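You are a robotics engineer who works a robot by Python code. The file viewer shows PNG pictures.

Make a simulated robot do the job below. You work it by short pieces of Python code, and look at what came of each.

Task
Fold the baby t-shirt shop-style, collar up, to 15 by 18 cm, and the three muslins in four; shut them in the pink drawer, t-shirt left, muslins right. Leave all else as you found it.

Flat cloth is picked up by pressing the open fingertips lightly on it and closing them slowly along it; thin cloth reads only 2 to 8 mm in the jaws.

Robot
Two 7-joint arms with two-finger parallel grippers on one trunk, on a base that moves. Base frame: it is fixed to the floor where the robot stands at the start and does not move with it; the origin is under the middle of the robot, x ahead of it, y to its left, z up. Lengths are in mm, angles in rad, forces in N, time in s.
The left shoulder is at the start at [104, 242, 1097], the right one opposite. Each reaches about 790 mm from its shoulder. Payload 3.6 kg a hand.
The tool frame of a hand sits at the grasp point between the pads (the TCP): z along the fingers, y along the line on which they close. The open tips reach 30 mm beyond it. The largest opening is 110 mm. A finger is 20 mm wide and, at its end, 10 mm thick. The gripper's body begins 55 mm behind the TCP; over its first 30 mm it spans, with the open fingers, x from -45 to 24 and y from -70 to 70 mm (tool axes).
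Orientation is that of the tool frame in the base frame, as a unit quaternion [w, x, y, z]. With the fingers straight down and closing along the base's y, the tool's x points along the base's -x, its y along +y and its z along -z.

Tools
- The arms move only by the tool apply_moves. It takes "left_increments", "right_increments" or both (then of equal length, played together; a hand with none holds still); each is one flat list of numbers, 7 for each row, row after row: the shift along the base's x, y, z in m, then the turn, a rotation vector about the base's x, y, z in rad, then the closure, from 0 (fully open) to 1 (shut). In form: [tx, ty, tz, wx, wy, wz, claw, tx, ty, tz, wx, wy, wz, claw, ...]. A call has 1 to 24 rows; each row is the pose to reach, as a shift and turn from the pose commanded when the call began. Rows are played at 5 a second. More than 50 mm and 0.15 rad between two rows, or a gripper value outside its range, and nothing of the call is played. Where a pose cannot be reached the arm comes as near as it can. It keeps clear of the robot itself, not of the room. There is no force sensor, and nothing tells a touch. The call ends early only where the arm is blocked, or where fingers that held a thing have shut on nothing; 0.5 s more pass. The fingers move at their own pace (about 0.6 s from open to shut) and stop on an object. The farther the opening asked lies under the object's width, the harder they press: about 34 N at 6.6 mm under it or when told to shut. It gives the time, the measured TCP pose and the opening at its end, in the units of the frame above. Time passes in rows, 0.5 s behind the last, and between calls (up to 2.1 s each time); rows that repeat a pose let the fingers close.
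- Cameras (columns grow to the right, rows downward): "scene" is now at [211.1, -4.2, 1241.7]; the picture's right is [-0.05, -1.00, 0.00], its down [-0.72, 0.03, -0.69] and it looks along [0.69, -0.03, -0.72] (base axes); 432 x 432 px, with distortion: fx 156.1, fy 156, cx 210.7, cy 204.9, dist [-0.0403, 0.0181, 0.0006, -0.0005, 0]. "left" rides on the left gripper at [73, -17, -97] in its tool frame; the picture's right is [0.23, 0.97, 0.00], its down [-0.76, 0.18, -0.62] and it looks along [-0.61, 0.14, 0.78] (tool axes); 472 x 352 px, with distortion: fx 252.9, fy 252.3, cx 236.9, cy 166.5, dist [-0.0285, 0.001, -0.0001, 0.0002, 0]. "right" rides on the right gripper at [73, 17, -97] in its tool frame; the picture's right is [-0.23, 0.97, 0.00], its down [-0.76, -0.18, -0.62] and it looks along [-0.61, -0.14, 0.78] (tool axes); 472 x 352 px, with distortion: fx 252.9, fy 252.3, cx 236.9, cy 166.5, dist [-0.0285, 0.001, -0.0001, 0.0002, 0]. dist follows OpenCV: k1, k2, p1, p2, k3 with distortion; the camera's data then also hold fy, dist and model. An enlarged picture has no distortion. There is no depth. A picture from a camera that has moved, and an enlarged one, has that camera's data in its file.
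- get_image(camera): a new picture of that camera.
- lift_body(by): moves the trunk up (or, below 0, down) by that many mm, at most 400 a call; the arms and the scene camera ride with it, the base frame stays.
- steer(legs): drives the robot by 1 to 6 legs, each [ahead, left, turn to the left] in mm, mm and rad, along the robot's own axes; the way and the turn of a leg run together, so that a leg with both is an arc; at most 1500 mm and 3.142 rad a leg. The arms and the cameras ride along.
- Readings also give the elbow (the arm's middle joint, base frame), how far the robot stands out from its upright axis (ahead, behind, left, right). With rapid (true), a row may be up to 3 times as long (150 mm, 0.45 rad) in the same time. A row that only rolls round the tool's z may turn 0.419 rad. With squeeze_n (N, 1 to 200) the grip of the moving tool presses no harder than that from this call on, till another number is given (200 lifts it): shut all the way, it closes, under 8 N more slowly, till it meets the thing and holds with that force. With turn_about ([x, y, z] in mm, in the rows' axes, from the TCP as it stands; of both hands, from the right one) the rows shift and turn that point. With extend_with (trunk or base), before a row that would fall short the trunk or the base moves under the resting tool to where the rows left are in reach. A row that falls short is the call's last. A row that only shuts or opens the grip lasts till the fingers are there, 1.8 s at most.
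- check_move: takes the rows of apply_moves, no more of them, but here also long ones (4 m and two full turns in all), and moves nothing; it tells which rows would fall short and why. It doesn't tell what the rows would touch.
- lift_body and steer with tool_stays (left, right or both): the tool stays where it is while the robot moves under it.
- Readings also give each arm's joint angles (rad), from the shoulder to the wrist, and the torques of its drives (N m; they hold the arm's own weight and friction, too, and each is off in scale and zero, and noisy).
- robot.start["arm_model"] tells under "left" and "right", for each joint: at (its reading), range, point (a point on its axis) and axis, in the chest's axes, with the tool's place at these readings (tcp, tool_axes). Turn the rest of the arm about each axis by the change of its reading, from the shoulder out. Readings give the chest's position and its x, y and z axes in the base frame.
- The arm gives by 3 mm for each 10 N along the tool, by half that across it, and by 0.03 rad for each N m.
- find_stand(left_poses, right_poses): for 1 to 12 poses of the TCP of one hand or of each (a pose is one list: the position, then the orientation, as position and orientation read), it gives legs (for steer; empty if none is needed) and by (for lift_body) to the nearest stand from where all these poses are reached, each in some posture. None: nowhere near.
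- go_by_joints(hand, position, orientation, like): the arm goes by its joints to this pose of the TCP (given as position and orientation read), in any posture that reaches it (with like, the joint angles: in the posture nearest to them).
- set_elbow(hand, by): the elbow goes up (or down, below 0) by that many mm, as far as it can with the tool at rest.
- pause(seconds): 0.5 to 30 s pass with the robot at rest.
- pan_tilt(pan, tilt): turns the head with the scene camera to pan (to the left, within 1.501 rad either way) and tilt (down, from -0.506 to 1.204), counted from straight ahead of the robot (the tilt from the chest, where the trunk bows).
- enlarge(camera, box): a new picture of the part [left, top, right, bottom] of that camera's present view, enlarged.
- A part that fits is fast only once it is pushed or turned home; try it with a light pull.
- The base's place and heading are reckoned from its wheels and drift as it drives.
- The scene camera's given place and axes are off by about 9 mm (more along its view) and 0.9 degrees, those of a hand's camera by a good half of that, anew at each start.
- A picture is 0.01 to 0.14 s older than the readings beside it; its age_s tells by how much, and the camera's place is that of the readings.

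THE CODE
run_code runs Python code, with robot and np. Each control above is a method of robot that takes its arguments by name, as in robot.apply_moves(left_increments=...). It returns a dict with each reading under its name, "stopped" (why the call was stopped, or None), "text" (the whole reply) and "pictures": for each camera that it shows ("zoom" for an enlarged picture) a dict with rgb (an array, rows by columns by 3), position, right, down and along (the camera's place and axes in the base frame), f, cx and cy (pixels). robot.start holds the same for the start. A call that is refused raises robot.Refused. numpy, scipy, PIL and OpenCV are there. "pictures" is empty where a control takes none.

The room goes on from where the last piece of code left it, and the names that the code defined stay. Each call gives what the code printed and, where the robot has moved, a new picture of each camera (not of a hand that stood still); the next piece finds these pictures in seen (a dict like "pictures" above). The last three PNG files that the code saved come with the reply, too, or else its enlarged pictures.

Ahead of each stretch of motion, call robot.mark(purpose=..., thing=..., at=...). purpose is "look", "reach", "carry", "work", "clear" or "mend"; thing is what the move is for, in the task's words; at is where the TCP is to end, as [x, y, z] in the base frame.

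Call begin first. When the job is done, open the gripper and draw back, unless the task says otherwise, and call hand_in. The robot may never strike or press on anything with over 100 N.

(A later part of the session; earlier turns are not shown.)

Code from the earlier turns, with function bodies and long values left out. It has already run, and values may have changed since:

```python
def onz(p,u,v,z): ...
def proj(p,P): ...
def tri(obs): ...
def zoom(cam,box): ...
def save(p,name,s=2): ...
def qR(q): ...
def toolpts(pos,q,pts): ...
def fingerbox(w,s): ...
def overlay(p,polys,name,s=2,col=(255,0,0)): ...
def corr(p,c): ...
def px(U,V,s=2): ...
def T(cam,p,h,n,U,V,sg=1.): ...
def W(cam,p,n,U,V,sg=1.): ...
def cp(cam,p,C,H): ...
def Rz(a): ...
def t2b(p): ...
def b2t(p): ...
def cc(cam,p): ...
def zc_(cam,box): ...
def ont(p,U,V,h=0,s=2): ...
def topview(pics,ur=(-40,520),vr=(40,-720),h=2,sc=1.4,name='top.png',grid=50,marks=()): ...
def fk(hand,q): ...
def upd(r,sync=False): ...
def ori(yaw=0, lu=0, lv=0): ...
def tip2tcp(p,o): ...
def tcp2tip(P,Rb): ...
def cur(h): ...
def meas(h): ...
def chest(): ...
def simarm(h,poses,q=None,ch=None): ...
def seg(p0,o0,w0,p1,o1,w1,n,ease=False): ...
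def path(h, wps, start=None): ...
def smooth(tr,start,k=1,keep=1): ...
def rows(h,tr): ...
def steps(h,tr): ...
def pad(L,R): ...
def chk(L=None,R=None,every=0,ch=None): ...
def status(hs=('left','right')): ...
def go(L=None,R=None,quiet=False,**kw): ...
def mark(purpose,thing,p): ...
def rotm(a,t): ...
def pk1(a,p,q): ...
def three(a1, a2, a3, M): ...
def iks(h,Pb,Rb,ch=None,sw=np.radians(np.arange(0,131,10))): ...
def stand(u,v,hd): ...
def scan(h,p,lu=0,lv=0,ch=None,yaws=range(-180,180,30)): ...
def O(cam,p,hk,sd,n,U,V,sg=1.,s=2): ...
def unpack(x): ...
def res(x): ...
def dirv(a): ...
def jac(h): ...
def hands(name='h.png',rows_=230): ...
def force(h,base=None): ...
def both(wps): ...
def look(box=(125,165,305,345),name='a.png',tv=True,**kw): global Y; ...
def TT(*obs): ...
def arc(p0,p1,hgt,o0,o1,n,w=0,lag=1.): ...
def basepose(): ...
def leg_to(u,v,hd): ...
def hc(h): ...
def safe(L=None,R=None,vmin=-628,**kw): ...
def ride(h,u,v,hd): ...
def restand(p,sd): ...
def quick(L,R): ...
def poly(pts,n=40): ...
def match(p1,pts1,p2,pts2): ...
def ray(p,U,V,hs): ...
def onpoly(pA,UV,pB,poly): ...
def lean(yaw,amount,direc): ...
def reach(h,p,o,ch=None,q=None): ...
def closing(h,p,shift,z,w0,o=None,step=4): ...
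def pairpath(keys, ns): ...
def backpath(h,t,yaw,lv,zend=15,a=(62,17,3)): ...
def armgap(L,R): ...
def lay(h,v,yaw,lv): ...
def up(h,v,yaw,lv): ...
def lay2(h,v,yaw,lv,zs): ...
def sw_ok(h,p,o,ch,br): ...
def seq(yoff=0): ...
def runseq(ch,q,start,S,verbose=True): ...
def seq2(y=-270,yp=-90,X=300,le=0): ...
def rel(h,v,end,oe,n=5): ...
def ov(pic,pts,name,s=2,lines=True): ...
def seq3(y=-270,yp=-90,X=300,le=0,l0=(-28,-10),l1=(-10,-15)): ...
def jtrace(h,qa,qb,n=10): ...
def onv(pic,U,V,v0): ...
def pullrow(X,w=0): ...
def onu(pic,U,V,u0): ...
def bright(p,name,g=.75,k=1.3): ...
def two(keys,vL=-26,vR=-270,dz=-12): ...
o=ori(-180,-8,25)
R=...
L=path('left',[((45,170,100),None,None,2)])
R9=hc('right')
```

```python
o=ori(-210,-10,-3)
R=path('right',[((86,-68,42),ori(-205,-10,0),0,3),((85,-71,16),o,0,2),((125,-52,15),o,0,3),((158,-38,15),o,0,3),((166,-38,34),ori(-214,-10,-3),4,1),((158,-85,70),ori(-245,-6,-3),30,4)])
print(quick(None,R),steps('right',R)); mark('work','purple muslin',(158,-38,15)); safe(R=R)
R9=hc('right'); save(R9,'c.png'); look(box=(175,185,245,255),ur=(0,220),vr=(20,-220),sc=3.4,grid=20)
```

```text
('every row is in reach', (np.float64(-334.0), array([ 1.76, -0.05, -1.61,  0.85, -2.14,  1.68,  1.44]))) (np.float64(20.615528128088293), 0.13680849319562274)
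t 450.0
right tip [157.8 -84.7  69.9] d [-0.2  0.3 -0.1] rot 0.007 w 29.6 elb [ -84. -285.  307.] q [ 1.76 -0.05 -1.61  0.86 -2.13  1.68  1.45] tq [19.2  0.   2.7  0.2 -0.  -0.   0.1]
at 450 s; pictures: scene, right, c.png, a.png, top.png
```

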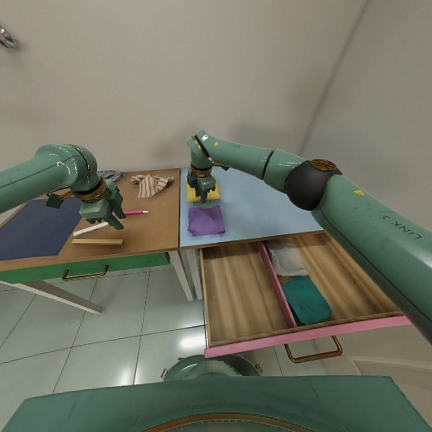

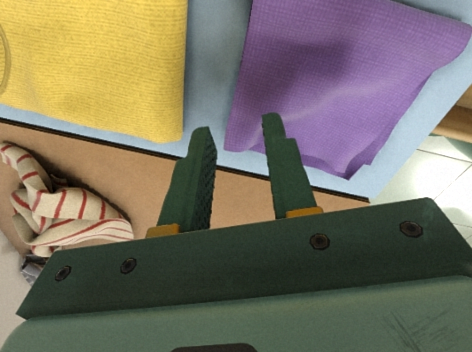

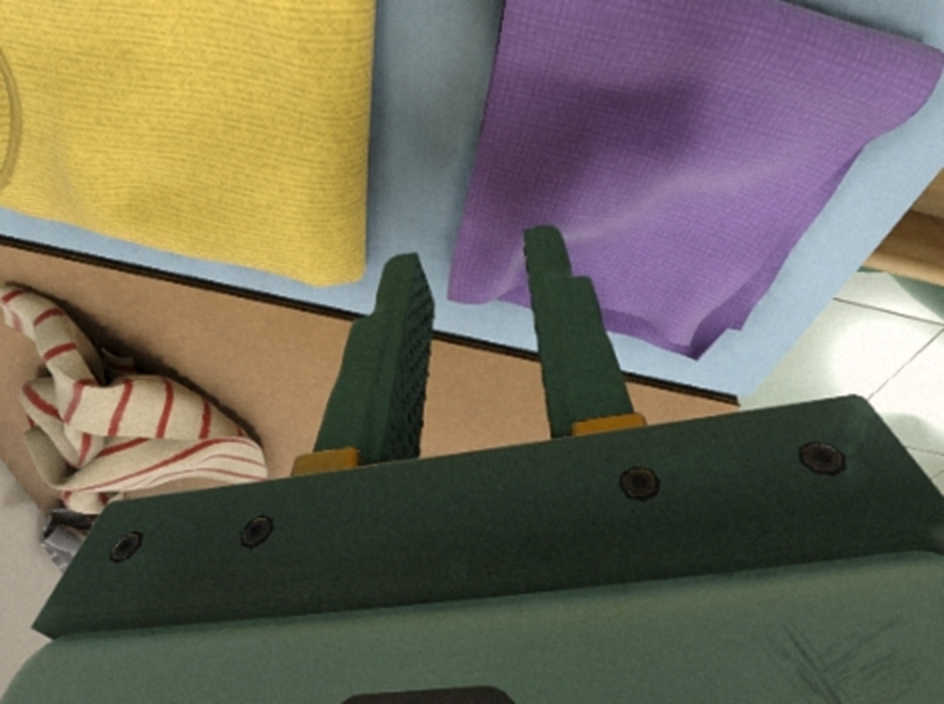

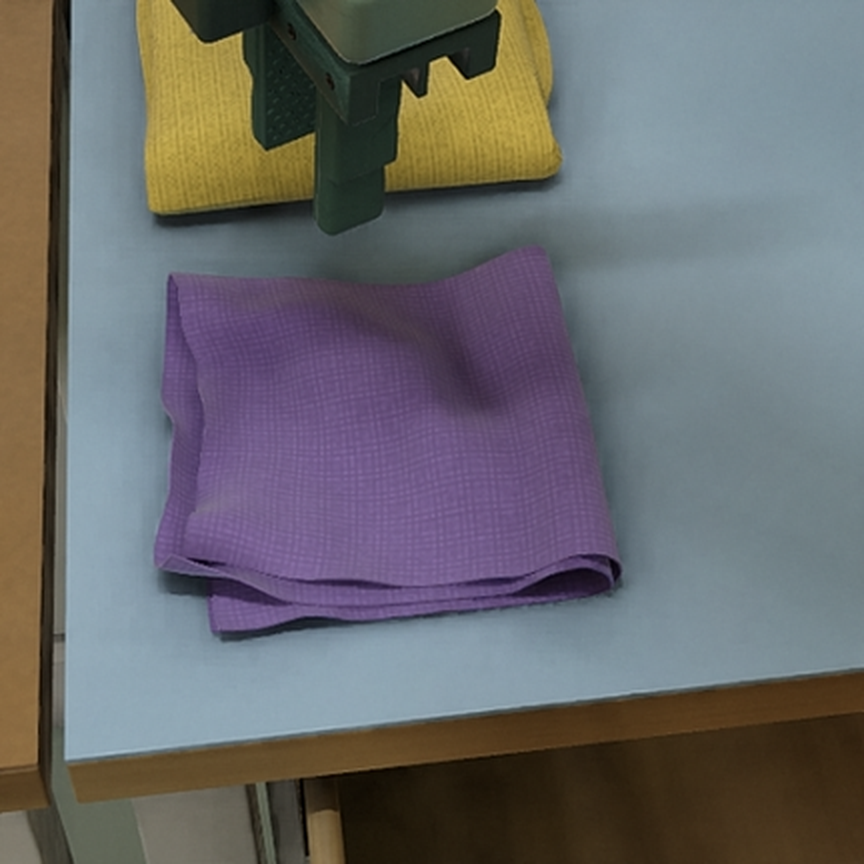

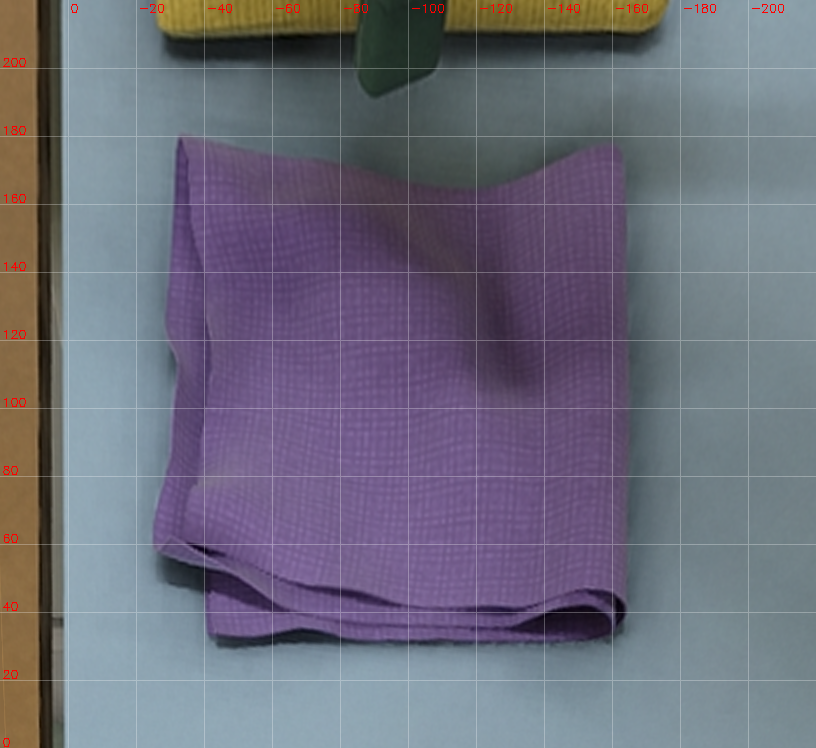

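```python
print([ont(R9,U,V,9) for U,V in [(506,0),(490,80),(470,180),(448,298)]])
oP=ori(-270,1.5,-9); pP=np.array([148.,-97,1.5])
R=path('right',[((150,-95,42),oP,48,4),((148,-97,16),oP,50,1),(pP,oP,50,2)])+closing('right',pP,(-19,0,0),1.5,50,oP,step=4.5)
print(quick(None,R),steps('right',R)); mark('reach','purple muslin',R[-1][0]); safe(R=R)
R=path('right',[((126,-97,22),oP,0,2),((116,-99,55),ori(-270,0,-7),0,2)])
mark('carry','purple muslin',(-50,-538,-75)); safe(R=R)
R9=hc('right'); save(R9,'c.png'); P1=zc_('scene',(175,180,245,250)); bright(P1,'a.png',.8,1.2)
```

```text
[array([ 167.1, -146.9,    9. ]), array([ 167. , -123.1,    9. ]), array([166.7, -86.4,   9. ]), array([165.7, -27.7,   9. ])]
('every row is in reach', (np.float64(-309.0), array([ 1.59,  0.03, -1.54,  0.89, -2.11,  1.64,  1.83]))) (np.float64(26.153393661244042), 0.11879246921342021)
t 453.5
right tip [130.  -96.6   8.4] d [1.  0.4 6.9] rot 0.008 w 8.9 elb [ -90. -312.  261.] q [ 1.61  0.04 -1.54  0.9  -2.1   1.64  1.83] tq [ 8.4  0.1 -0.3  1.6  0.2  0.5  0.2]
t 454.9
right tip [114.3 -99.1  55.1] d [-1.7 -0.1  0.1] rot 0.005 w 3.0 elb [ -87. -334.  289.] q [ 1.7   0.11 -1.55  1.1  -2.12  1.72  1.94] tq [18.3 -0.5  3.7  0.8  0.2  0.   0.1]
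at 455 s; pictures: scene, right, c.png, a.png
```

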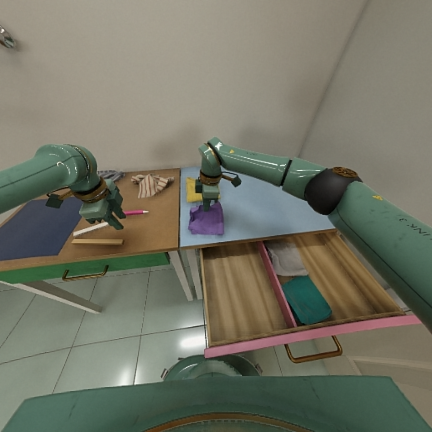

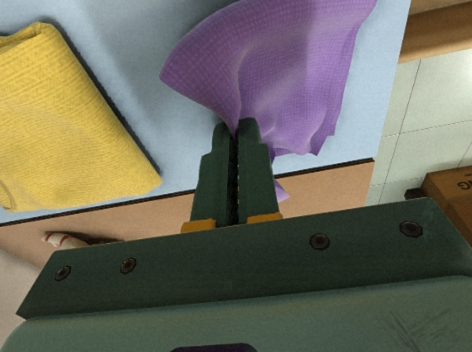

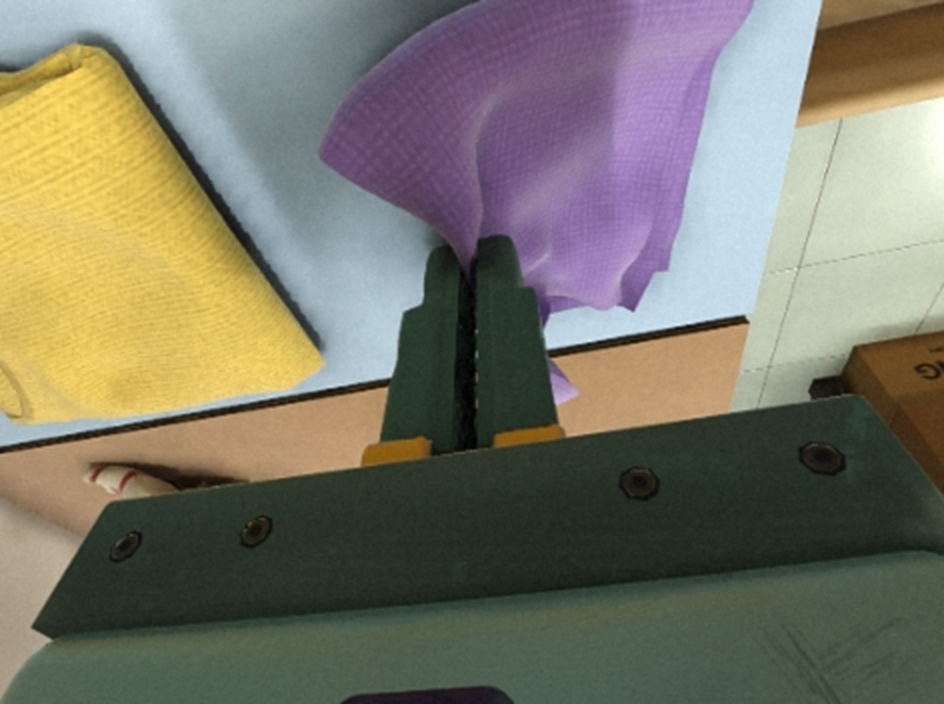

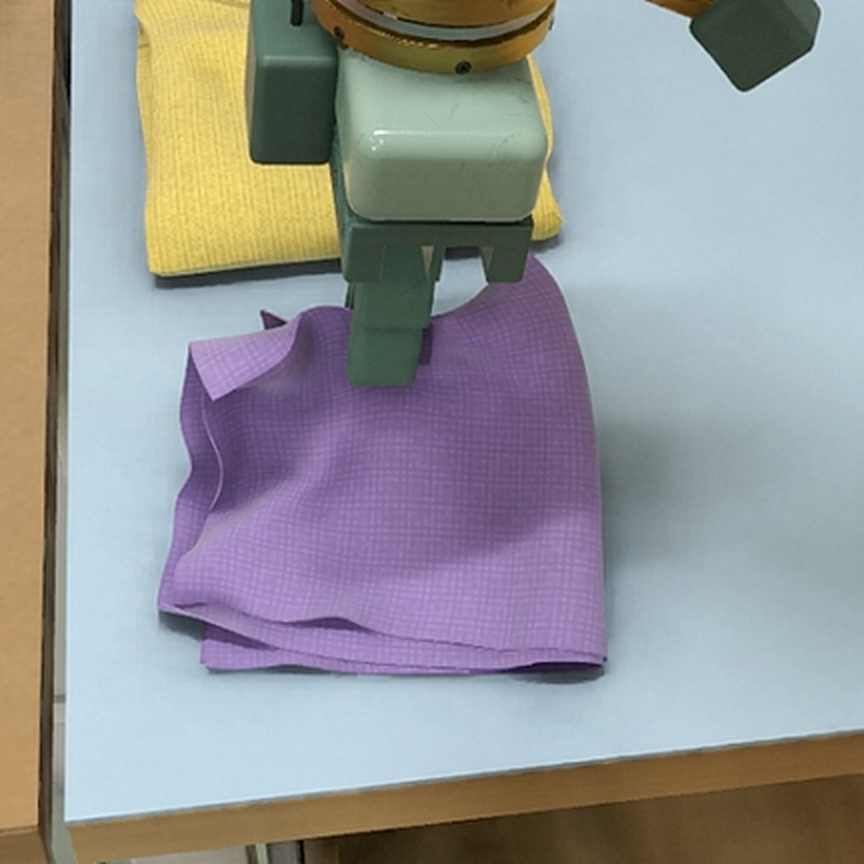

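```python
R=path('right',[((96,-112,112),ori(-270,0,-4),0,3),((45,-180,140),ori(-270,0,-4),0,3),((-10,-265,138),ori(-270,0,-4),0,3)])
R=smooth(R,cur('right')[0],1,1); safe(R=R)
R9=hc('right'); save(R9,'c.png'); P1=zc_('scene',(235,180,325,270)); bright(P1,'a.png',.8,1.2)
```

```text
t 457.1
right tip [ -11.4 -264.9  137.6] d [-1.4  0.1 -0.4] rot 0.006 w 3.0 elb [-173. -519.  333.] q [ 1.85  0.78 -1.5   1.94 -2.1   1.94  2.02] tq [15.   0.   4.3 -0.5 -0.1  0.   0.1]
at 458 s; pictures: scene, right, c.png, a.png
```

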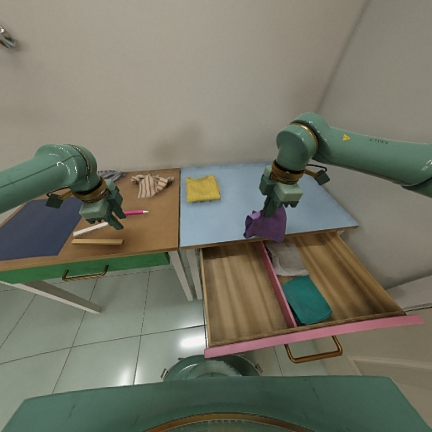

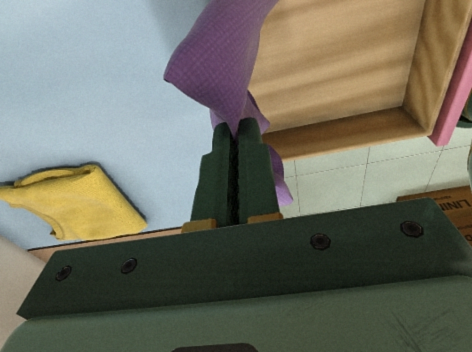

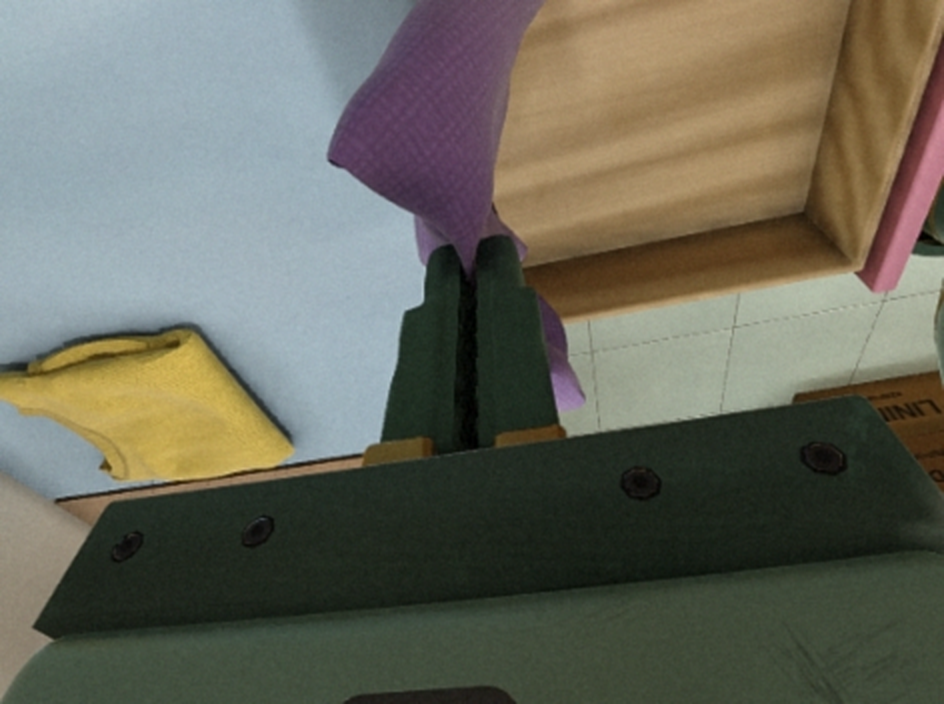

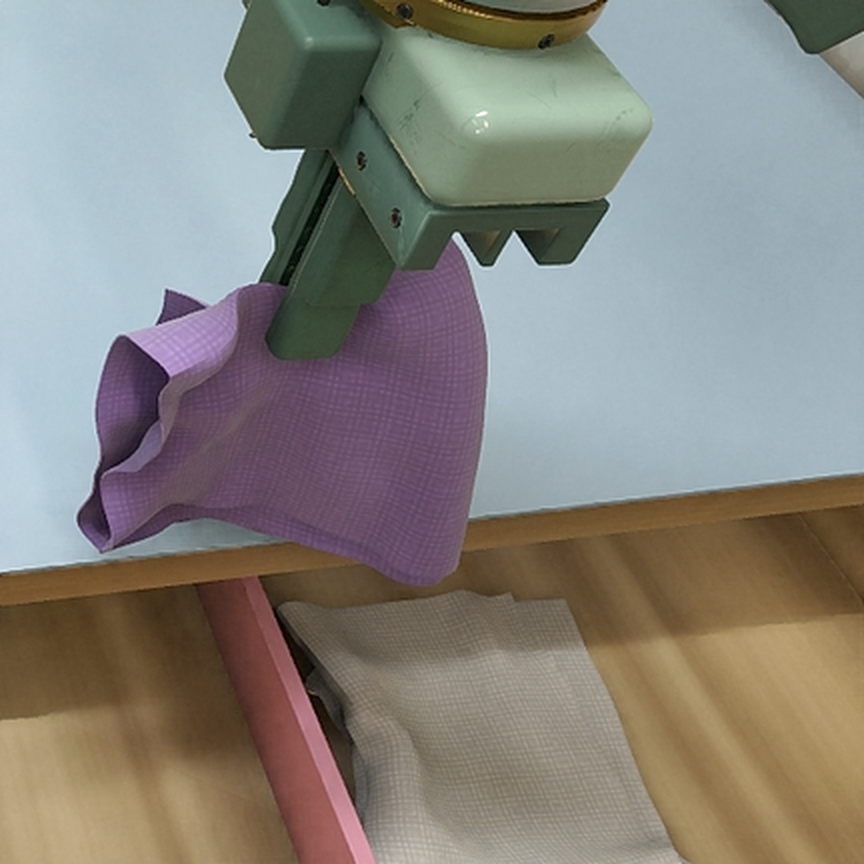

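```python
o4=ori(-270,0,-3)
R=path('right',[((-95,-400,118),o4,0,4),((-185,-505,70),o4,0,4),((-224,-535,25),o4,0,2),((-227,-536,3),o4,0,1)])
R=smooth(R,cur('right')[0],1,1)
pts=[(-206,-536,-12),(-176,-536,-25),(-148,-536,-38),(-123,-536,-53),(-103,-536,-69),(-89,-536,-83),(-81,-536,-92)]
R+=[(np.array(p,float),ori(-270,0,-3*(1-i/6)),0.) for i,p in enumerate(pts)]
print(quick(None,R),steps('right',R)); safe(R=R)
R9=hc('right'); bright(R9,'c.png',.8,1.2); P1=zc_('scene',(275,215,395,335)); bright(P1,'a.png',.8,1.2)
```

```text
('every row is in reach', (np.float64(-613.0), array([ 1.6 ,  1.28, -1.96,  1.7 , -2.05,  1.17,  1.64]))) (np.float64(40.08421977935686), 0.008726646259971663)
t 463.3
right tip [ -82.4 -535.3  -92.3] d [-1.4  0.7 -0.3] rot 0.002 w 3.0 elb [-315. -601.  287.] q [ 1.59  1.29 -1.95  1.71 -2.06  1.17  1.64] tq [ 9.8  3.   3.8  0.8 -0.1 -0.   0.1]
at 463 s; pictures: scene, right, c.png, a.png
```

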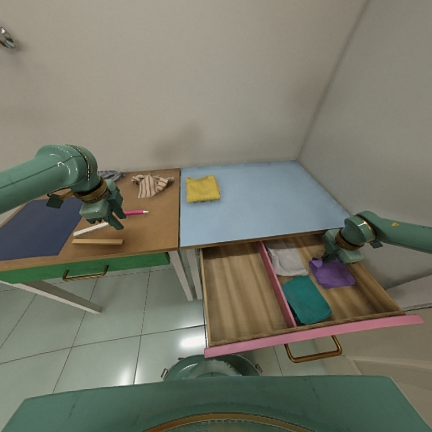

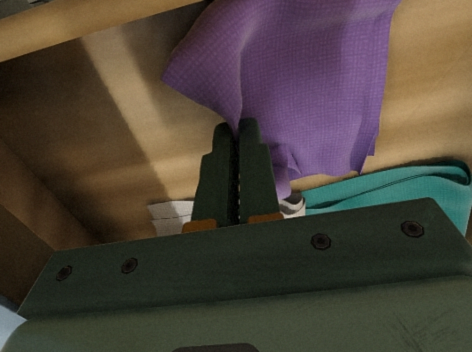

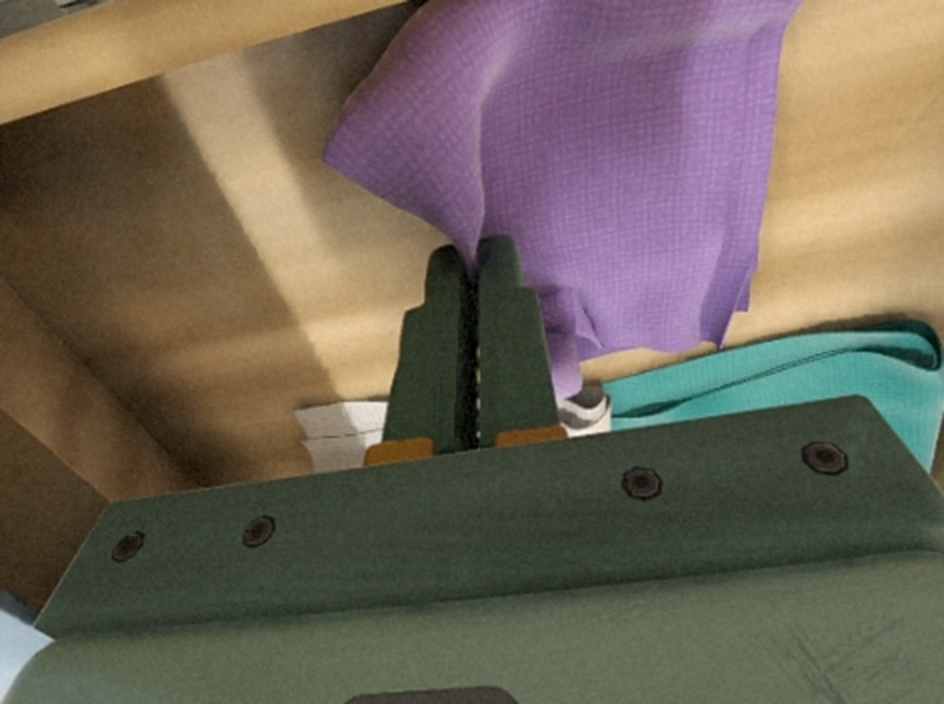

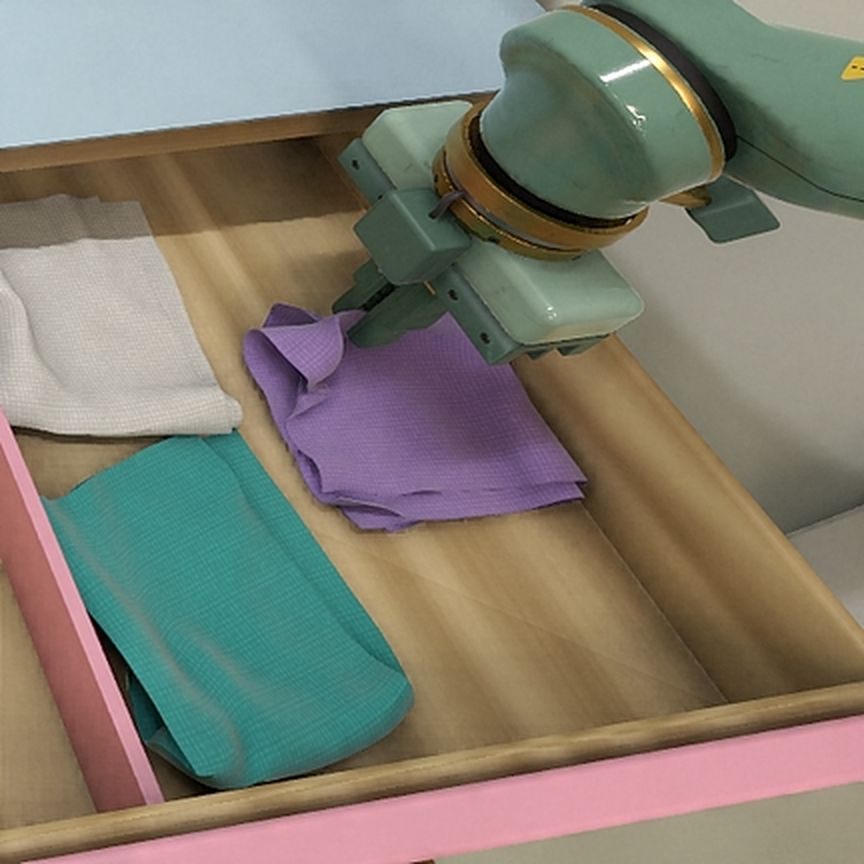

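```python
oU=ori(-270,0,0)
R=path('right',[((-81,-536,-96),oU,34,2),((-78,-536,-70),oU,34,1),((-80,-530,-30),oU,28,2)])
mark('clear','purple muslin',R[-1][0]); safe(R=R)
R9=hc('right'); bright(R9,'c.png',.8,1.2); P1=zc_('scene',(290,235,370,315)); bright(P1,'a.png',.8,1.2)
```

```text
t 464.7
right tip [ -81.7 -530.4  -30. ] d [-1.7 -0.4  0. ] rot 0.003 w 28.1 elb [-337. -608.  305.] q [ 1.71  1.37 -1.89  1.84 -2.1   1.39  1.58] tq [ 8.6  1.1  3.9  0.3  0.  -0.   0. ]
at 465 s; pictures: scene, right, c.png, a.png
```

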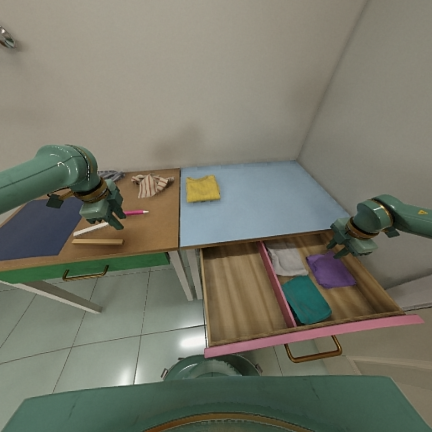

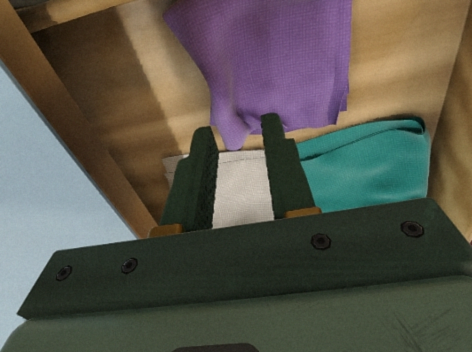

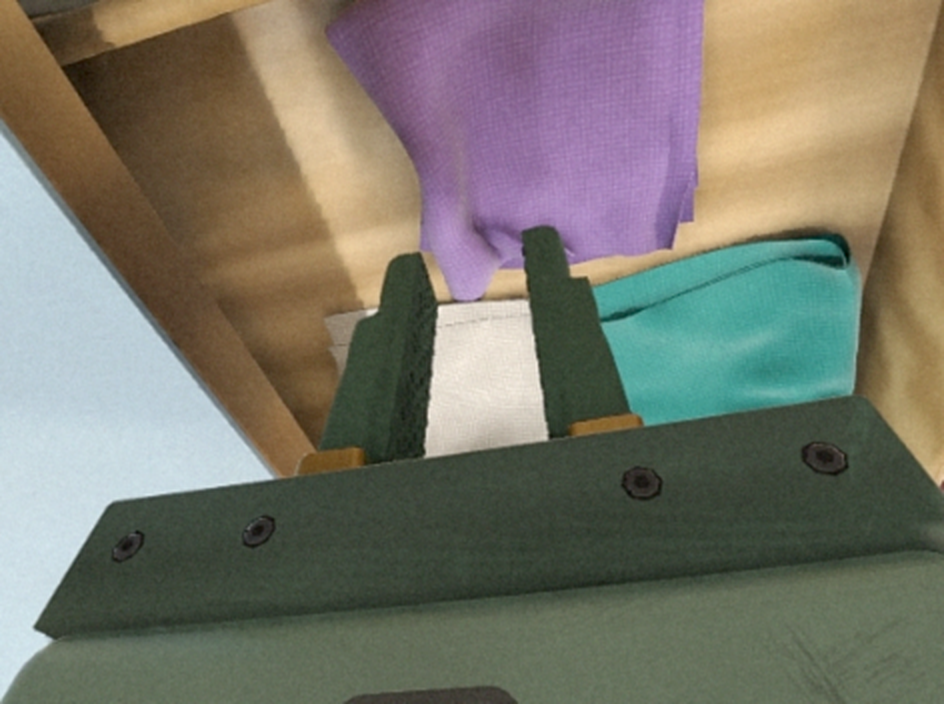

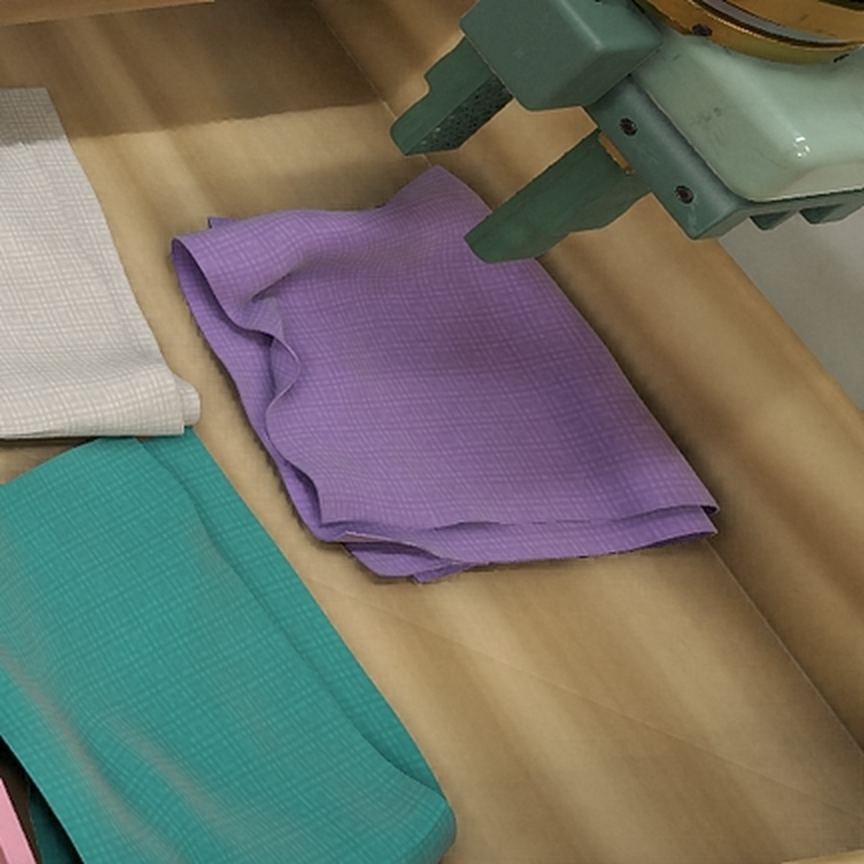

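```python
topview([P1],ur=(-220,-10),vr=(-440,-640),h=-113,sc=4,name='top.png',grid=20)
for nm,a,b in [('top corner',(325,521),(655,240)),('inner top',(322,540),(674,248)),('lower',(385,577),(693,221)),('far-left top',(174,243),(468,300)),('far-left low',(211,218),(421,249)),('centre',(437,167),(326,33))]:
    print(nm,TT((P1,*a),(R9,*b)))
P2=zc_('right',(200,60,380,195)); bright(P2,'c.png',.8,1.1)
```

```text
top corner (array([-152.4, -481.7, -109.7]), [1.4, 1.4])
inner top (array([-159.3, -476.3, -107.9]), [2.6, 2.6])
lower (array([-170. , -489.1, -108.2]), [0.0, 0.0])
far-left top (array([ -61. , -476. ,  -96.8]), [3.7, 3.7])
far-left low (array([ -47.2, -502.6, -106.8]), [1.5, 1.5])
centre (array([ -42.2, -594.5,  -98. ]), [1.5, 1.5])
at 465 s; pictures: top.png, c.png
```

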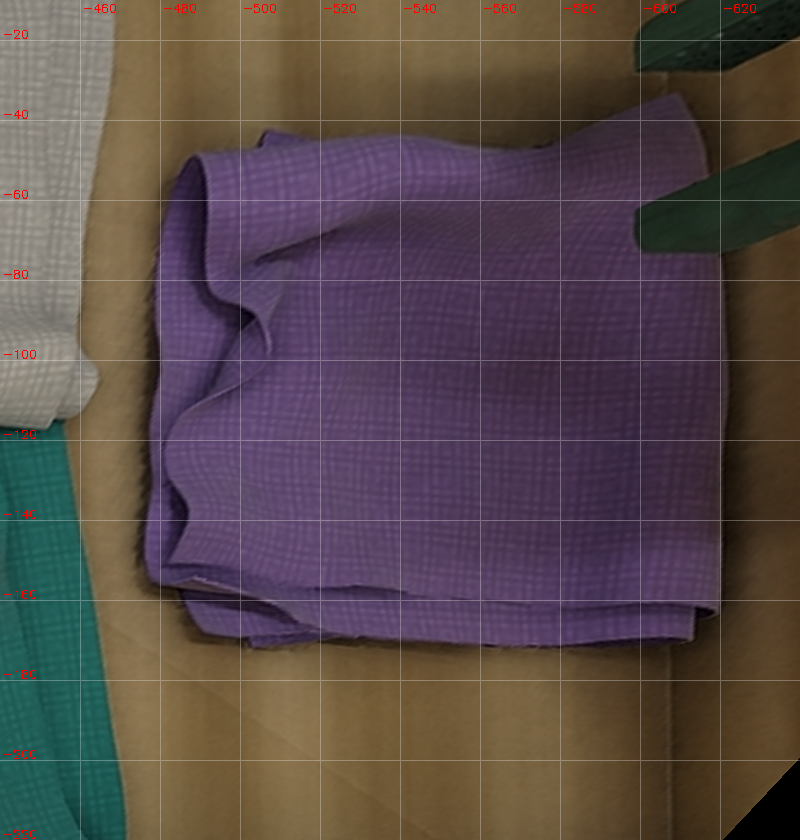

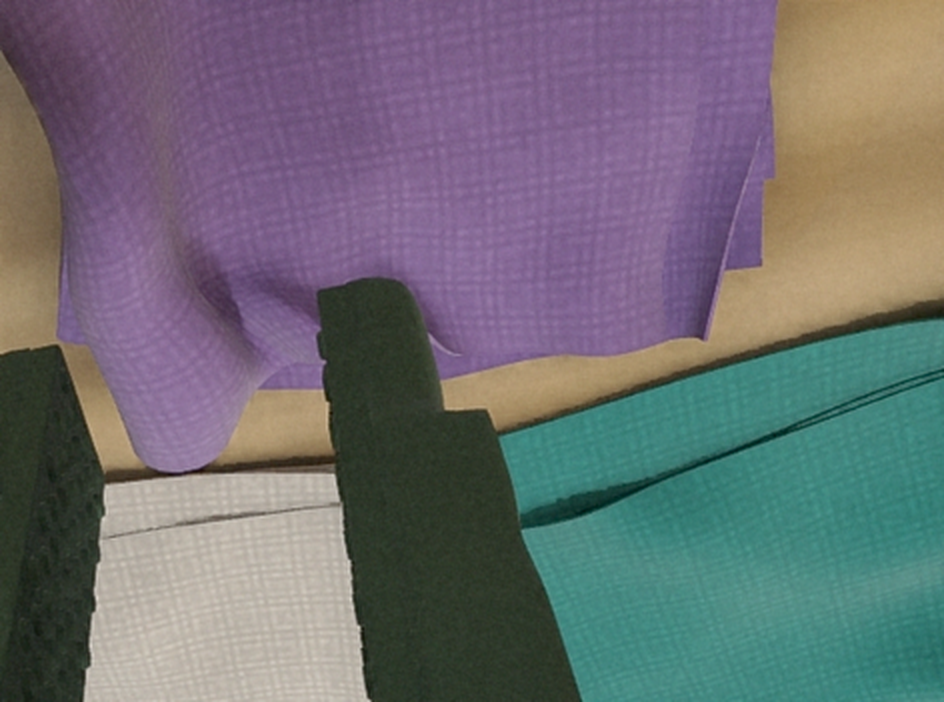

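```python
oL=ori(-90,-11,10); oR=ori(-270,-13,-12)
R=path('right',[((-62,-500,35),ori(-270,-2,-2),30,2),((90,-310,70),ori(-270,-8,-8),36,6),((212,-163,48),oR,40,6)])
L=path('left',[((130,70,85),ori(-90,-8,7),36,8),((214,-40,48),oL,40,6)])
R=smooth(R,cur('right')[0],1,1); L=smooth(L,cur('left')[0],1,1)
print(quick(L,R),armgap(L,R),steps('right',R)); mark('reach','baby t-shirt',(222,-161,2)); safe(L,R)
L1=hc('left'); R9=hc('right'); hands('h.png',240); P1=zc_('scene',(170,160,240,230)); save(P1,'a.png')
```

```text
('every row is in reach', (np.float64(-607.0), array([ 1.71,  0.15, -1.61,  0.84, -1.95,  1.37,  1.78]))) [692. 663. 624. 580. 536. 492. 449. 406. 364. 322. 281. 239. 198. 156.] (np.float64(40.235806189203906), 0.02468268298976874)
t 468.1
left tip [214.2 -40.7  48.6] d [ 0.2 -0.7  0.6] rot 0.004 w 41.1 elb [-48. 184. 246.] q [ 1.53  0.18 -1.2   0.96  1.66 -1.69 -0.26] tq [18.3 -0.   5.1  1.8 -0.2  0.3 -0. ]
right tip [ 210.1 -162.5   47.8] d [-1.9  0.5 -0.2] rot 0.009 w 40.0 elb [ -88. -350.  290.] q [ 1.71  0.16 -1.61  0.86 -1.95  1.38  1.78] tq [19.9  0.6  3.1  0.8 -0.1 -0.2  0.2]
at 468 s; pictures: scene, right, left, h.png, a.png
```

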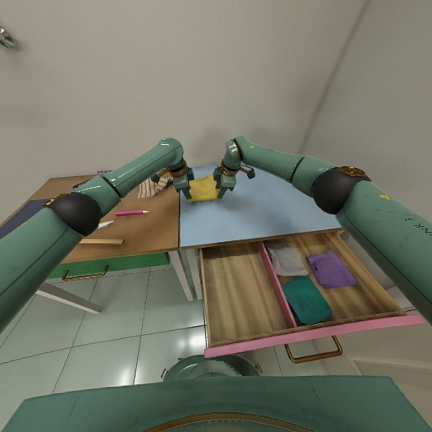

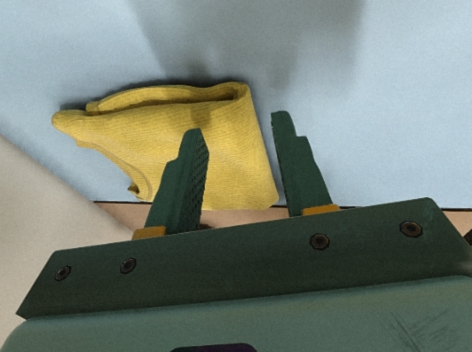

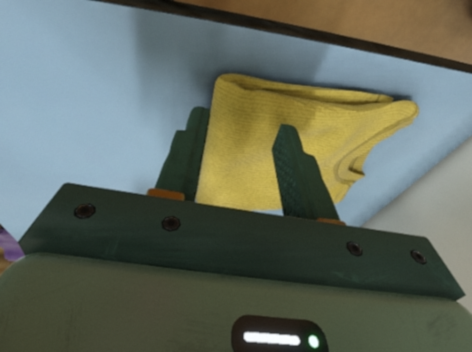

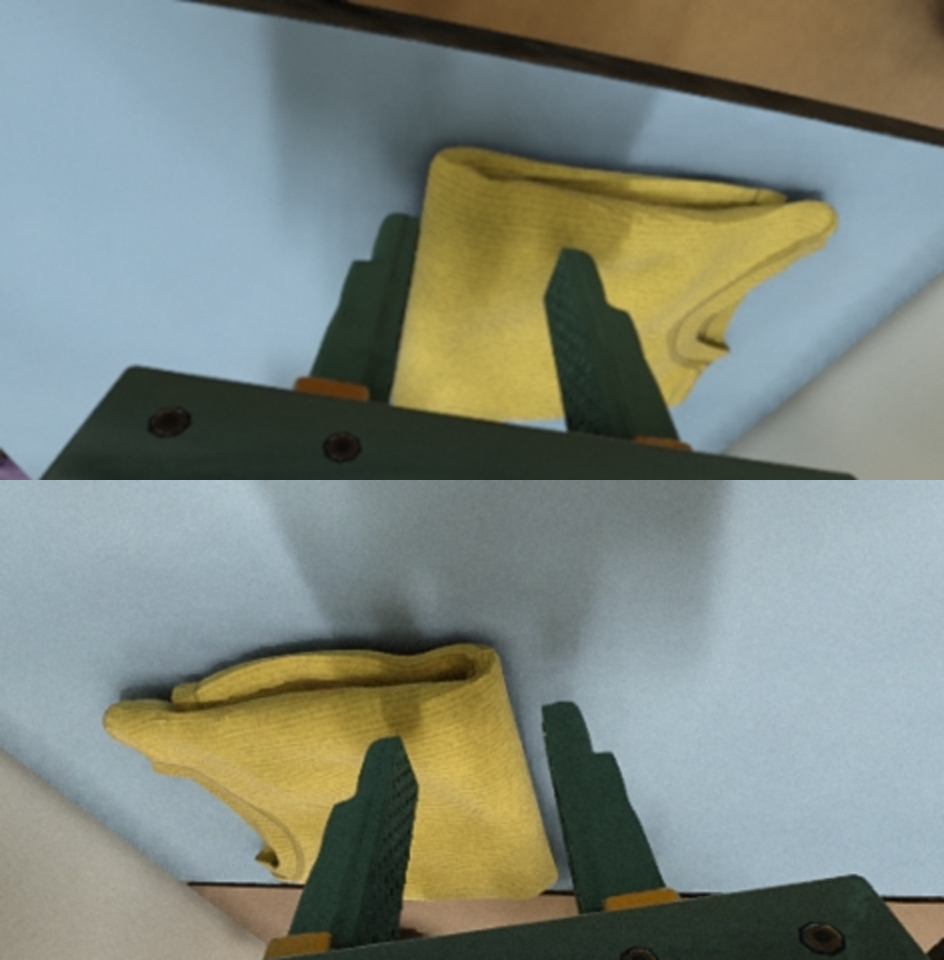

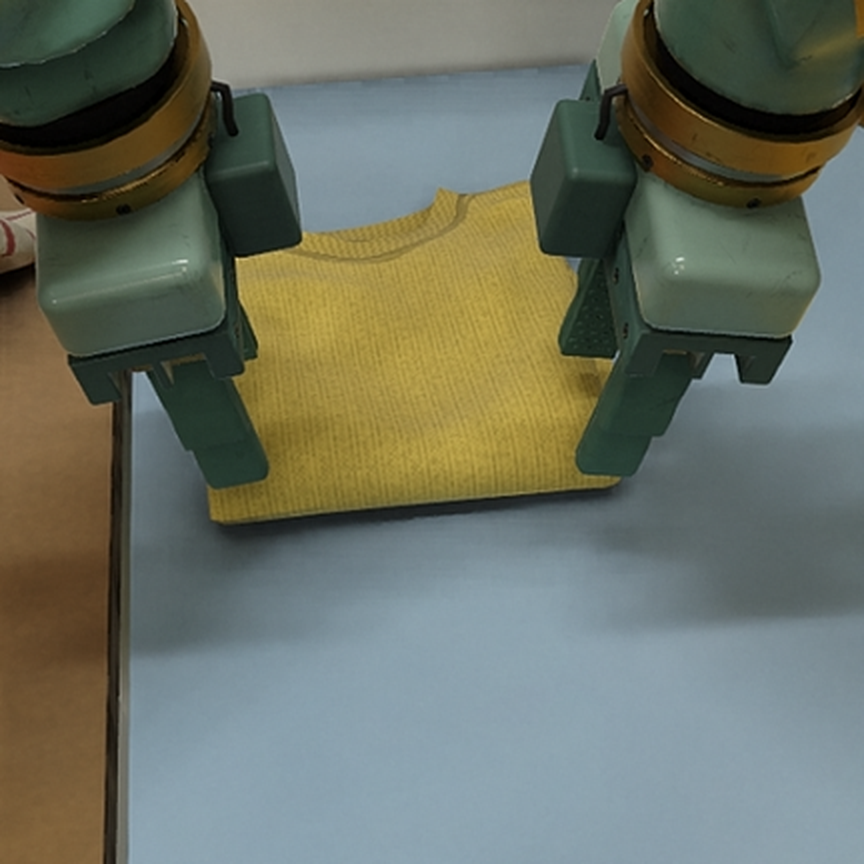

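```python
for h in (6,12): 
    print(h,'L',[ont(L1,U,V,h) for U,V in [(433,160),(423,215),(405,310),(455,149),(530,160)]])
    print(h,'R',[ont(R9,U,V-480,h) for U,V in [(497,652),(510,710),(535,795),(470,645),(420,653)]])
print(TT((L1,434,160),(P1,212,522)),TT((R9,497,172),(P1,622,482)),TT((L1,837,213),(R9,290,398)))
```

```text
6 L [array([202.3, -33.4,   6. ]), array([202.6, -56.3,   6. ]), array([ 202.9, -108.2,    6. ]), array([208.9, -28.3,   6. ]), array([235.7, -28.4,   6. ])]
6 R [array([ 208.2, -169.4,    6. ]), array([ 208.7, -143.9,    6. ]), array([207. , -93.9,   6. ]), array([ 216.7, -173.3,    6. ]), array([ 235. , -172.5,    6. ])]
12 L [array([201.1, -29.9,  12. ]), array([201.4, -51.9,  12. ]), array([ 201.7, -101.8,   12. ]), array([207.4, -25. ,  12. ]), array([233.2, -25.1,  12. ])]
12 R [array([ 206.4, -173.5,   12. ]), array([ 206.9, -149. ,   12. ]), array([ 205.3, -101.1,   12. ]), array([ 214.5, -177.2,   12. ]), array([ 232.1, -176.4,   12. ])]
(array([200.6, -28.5,  12.5]), [1.1, 1.1]) (array([ 206.3, -172.7,    9.2]), [1.2, 1.2]) (array([372.4, -27.8,  13.7]), [1.4, 1.4])
at 468 s; pictures: none, as the robot has not moved
```

```python
def pinch(h,p,o,w0,z0,z1,sh):
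    tr=path(h,[((p[0],p[1],z0+14),o,w0,2),((p[0],p[1],z0),o,w0,1)])
    for w in (34,30,26,22,18,14,0,0):
        s=min(1,(w0-w)/(w0-8)); tr.append((np.array([p[0]+sh*s,p[1],z0+(z1-z0)*s]),o,float(w)))
    return tr
L=pinch('left',(215.5,-42),oL,39,8,5.5,11); R=pinch('right',(223,-160),oR,39,9,6,11)
print(quick(L,R),armgap(L,R)[-1]); safe(L,R)
L=path('left',[((218,-43,28),None,0,2)]); R=path('right',[((225,-161,28),None,0,2)])
mark('carry','baby t-shirt',(-224,-250,-96)); safe(L,R)
L1=hc('left'); R9=hc('right'); hands('h.png',240); P1=zc_('scene',(170,160,240,230)); save(P1,'a.png')
```

```text
('every row is in reach', (np.float64(-335.0), array([ 1.63, -0.05, -1.58,  0.41, -1.9 ,  1.32,  1.54]))) 151.0
t 470.4
left tip [225.1 -42.7   9. ] d [-1.4 -0.7  3.5] rot 0.005 w 8.1 elb [-53. 161. 233.] q [ 1.49  0.11 -1.18  0.78  1.58 -1.57 -0.42] tq [16.4 -0.4  3.6  0.7 -0.3  0.  -0.2]
right tip [ 231.4 -158.9   11.8] d [-2.6  1.1  5.8] rot 0.007 w 8.1 elb [ -88. -296.  267.] q [ 1.64 -0.01 -1.58  0.5  -1.9   1.32  1.59] tq [13.4  0.9  0.2  0.  -0.6 -0.3  0.2]
t 471.3
left tip [217.8 -42.9  27.7] d [-0.2  0.1 -0.3] rot 0.004 w 7.8 elb [-51. 175. 237.] q [ 1.5   0.16 -1.18  0.9   1.61 -1.64 -0.32] tq [18.  -0.2  5.2  2.2 -0.3  0.1 -0.1]
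right tip [ 224.4 -161.1   27.9] d [-0.6 -0.1 -0.1] rot 0.006 w 7.8 elb [ -87. -324.  277.] q [ 1.67  0.08 -1.6   0.68 -1.93  1.34  1.69] tq [20.3 -0.2  2.3  0.1  0.  -0.1  0.1]
at 471 s; pictures: scene, right, left, h.png, a.png
```

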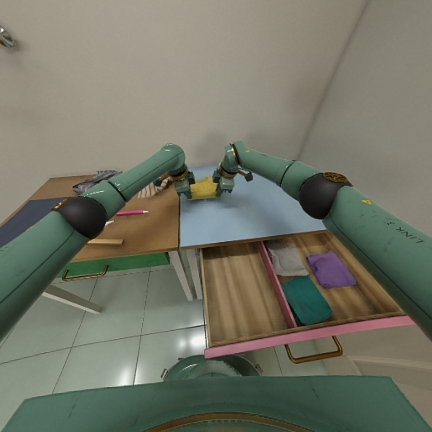

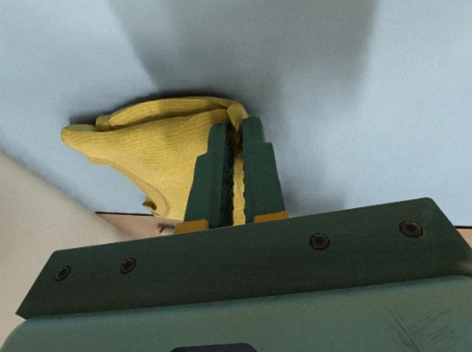

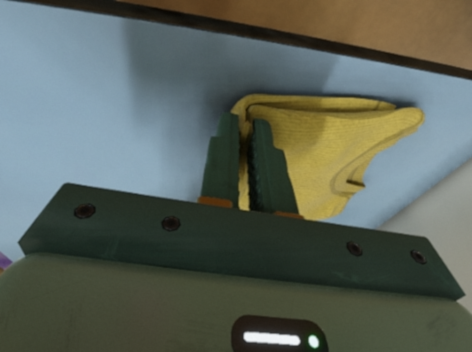

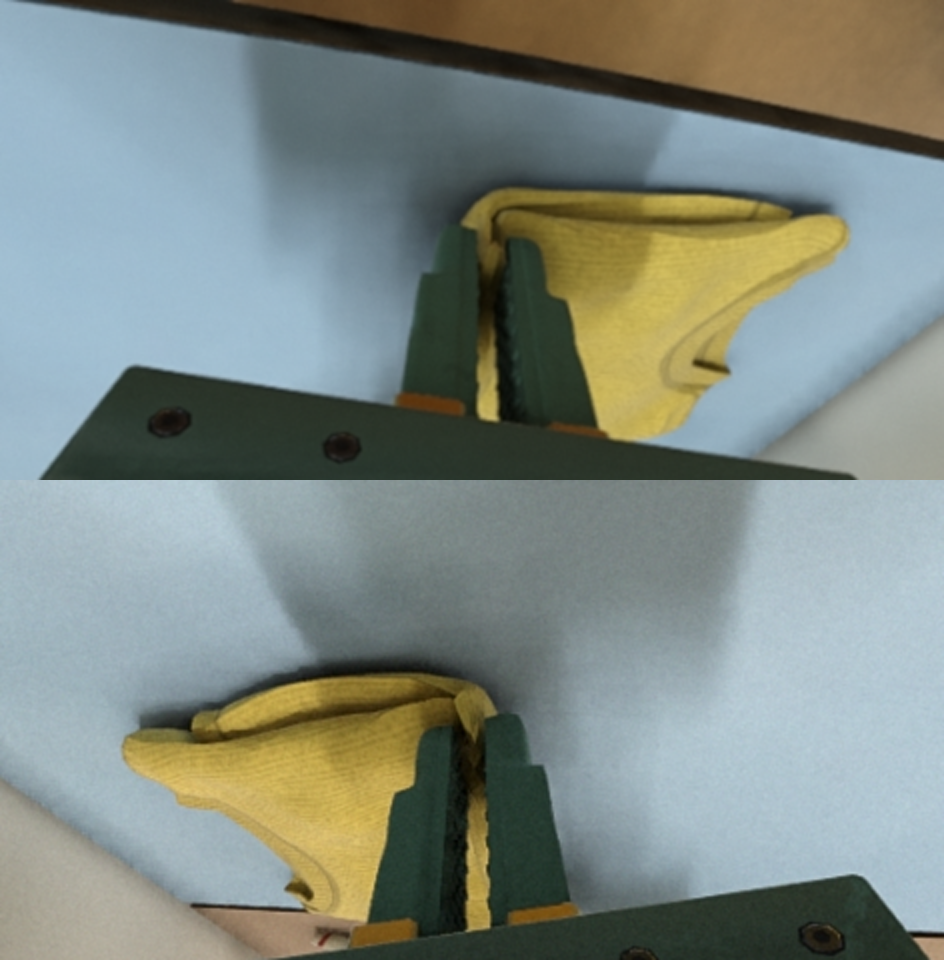

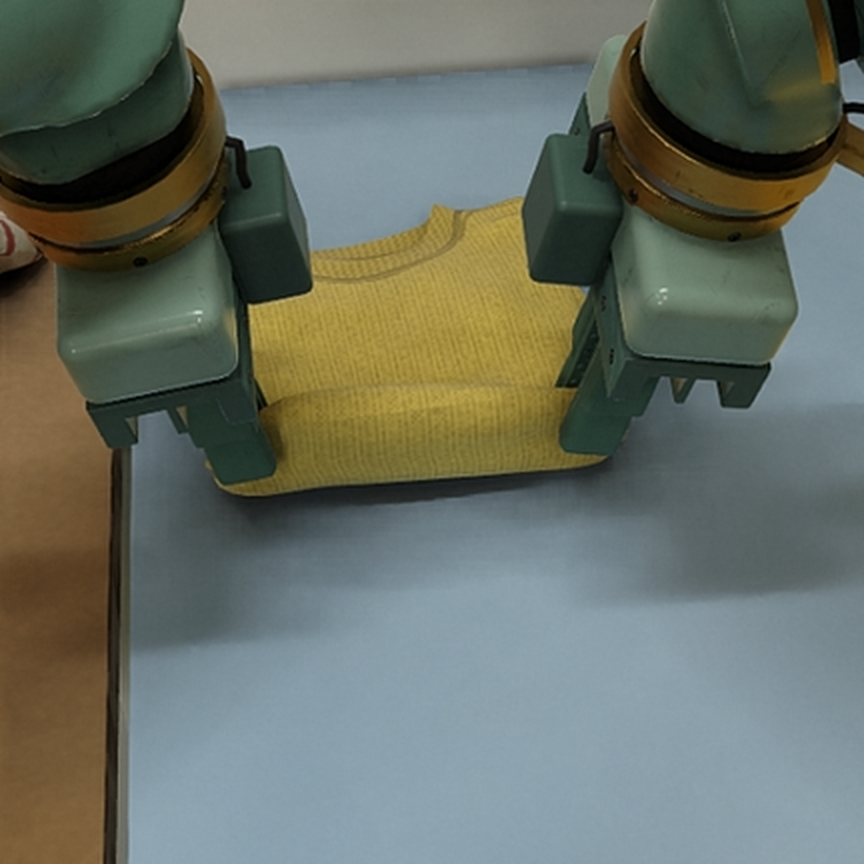

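```python
def shirtrows(keys):
    L=[];R=[]
    for u,vc,z,le in keys:
        L.append((np.array([u-2.,vc+59,z]),ori(-90,le,10),0.)); R.append((np.array([u+2.,vc-59,z]),ori(-270,le,-11),0.))
    return L,R
keys=[(208,-107,34,-12),(186,-120,38,-11),(160,-139,40,-10),(132,-159,40,-9),(104,-176,39,-8),(76,-187,37,-7),(48,-191,34,-6),(22,-191,31,-5),(0,-191,29,-5)]
L,R=shirtrows(keys); print(quick(L,R),armgap(L,R).min()); safe(L,R)
L1=hc('left'); R9=hc('right'); hands('h.png',240); look(box=(180,160,300,280),ur=(-40,260),vr=(-50,-340),sc=2.8,grid=20,h=8)
```

```text
('every row is in reach', (np.float64(-526.0), array([ 1.7 ,  0.8 , -1.69,  1.94, -2.1 ,  1.43,  2.22]))) 150.0
t 473.6
left tip [  -2.  -131.6   29.5] d [-0.   0.4  0.5] rot 0.002 w 7.8 elb [-58. 192. 215.] q [ 1.44  0.21 -1.4   1.72  1.73 -1.86  0.56] tq [14.7 -2.   7.3  1.   0.   0.  -0.2]
right tip [   0.9 -249.9   29.4] d [-1.1  0.1  0.4] rot 0.004 w 7.8 elb [-181. -526.  295.] q [ 1.71  0.81 -1.7   1.95 -2.1   1.42  2.22] tq [13.9  0.7  4.4  0.7  0.  -0.   0.1]
at 474 s; pictures: scene, right, left, h.png, a.png, top.png
```

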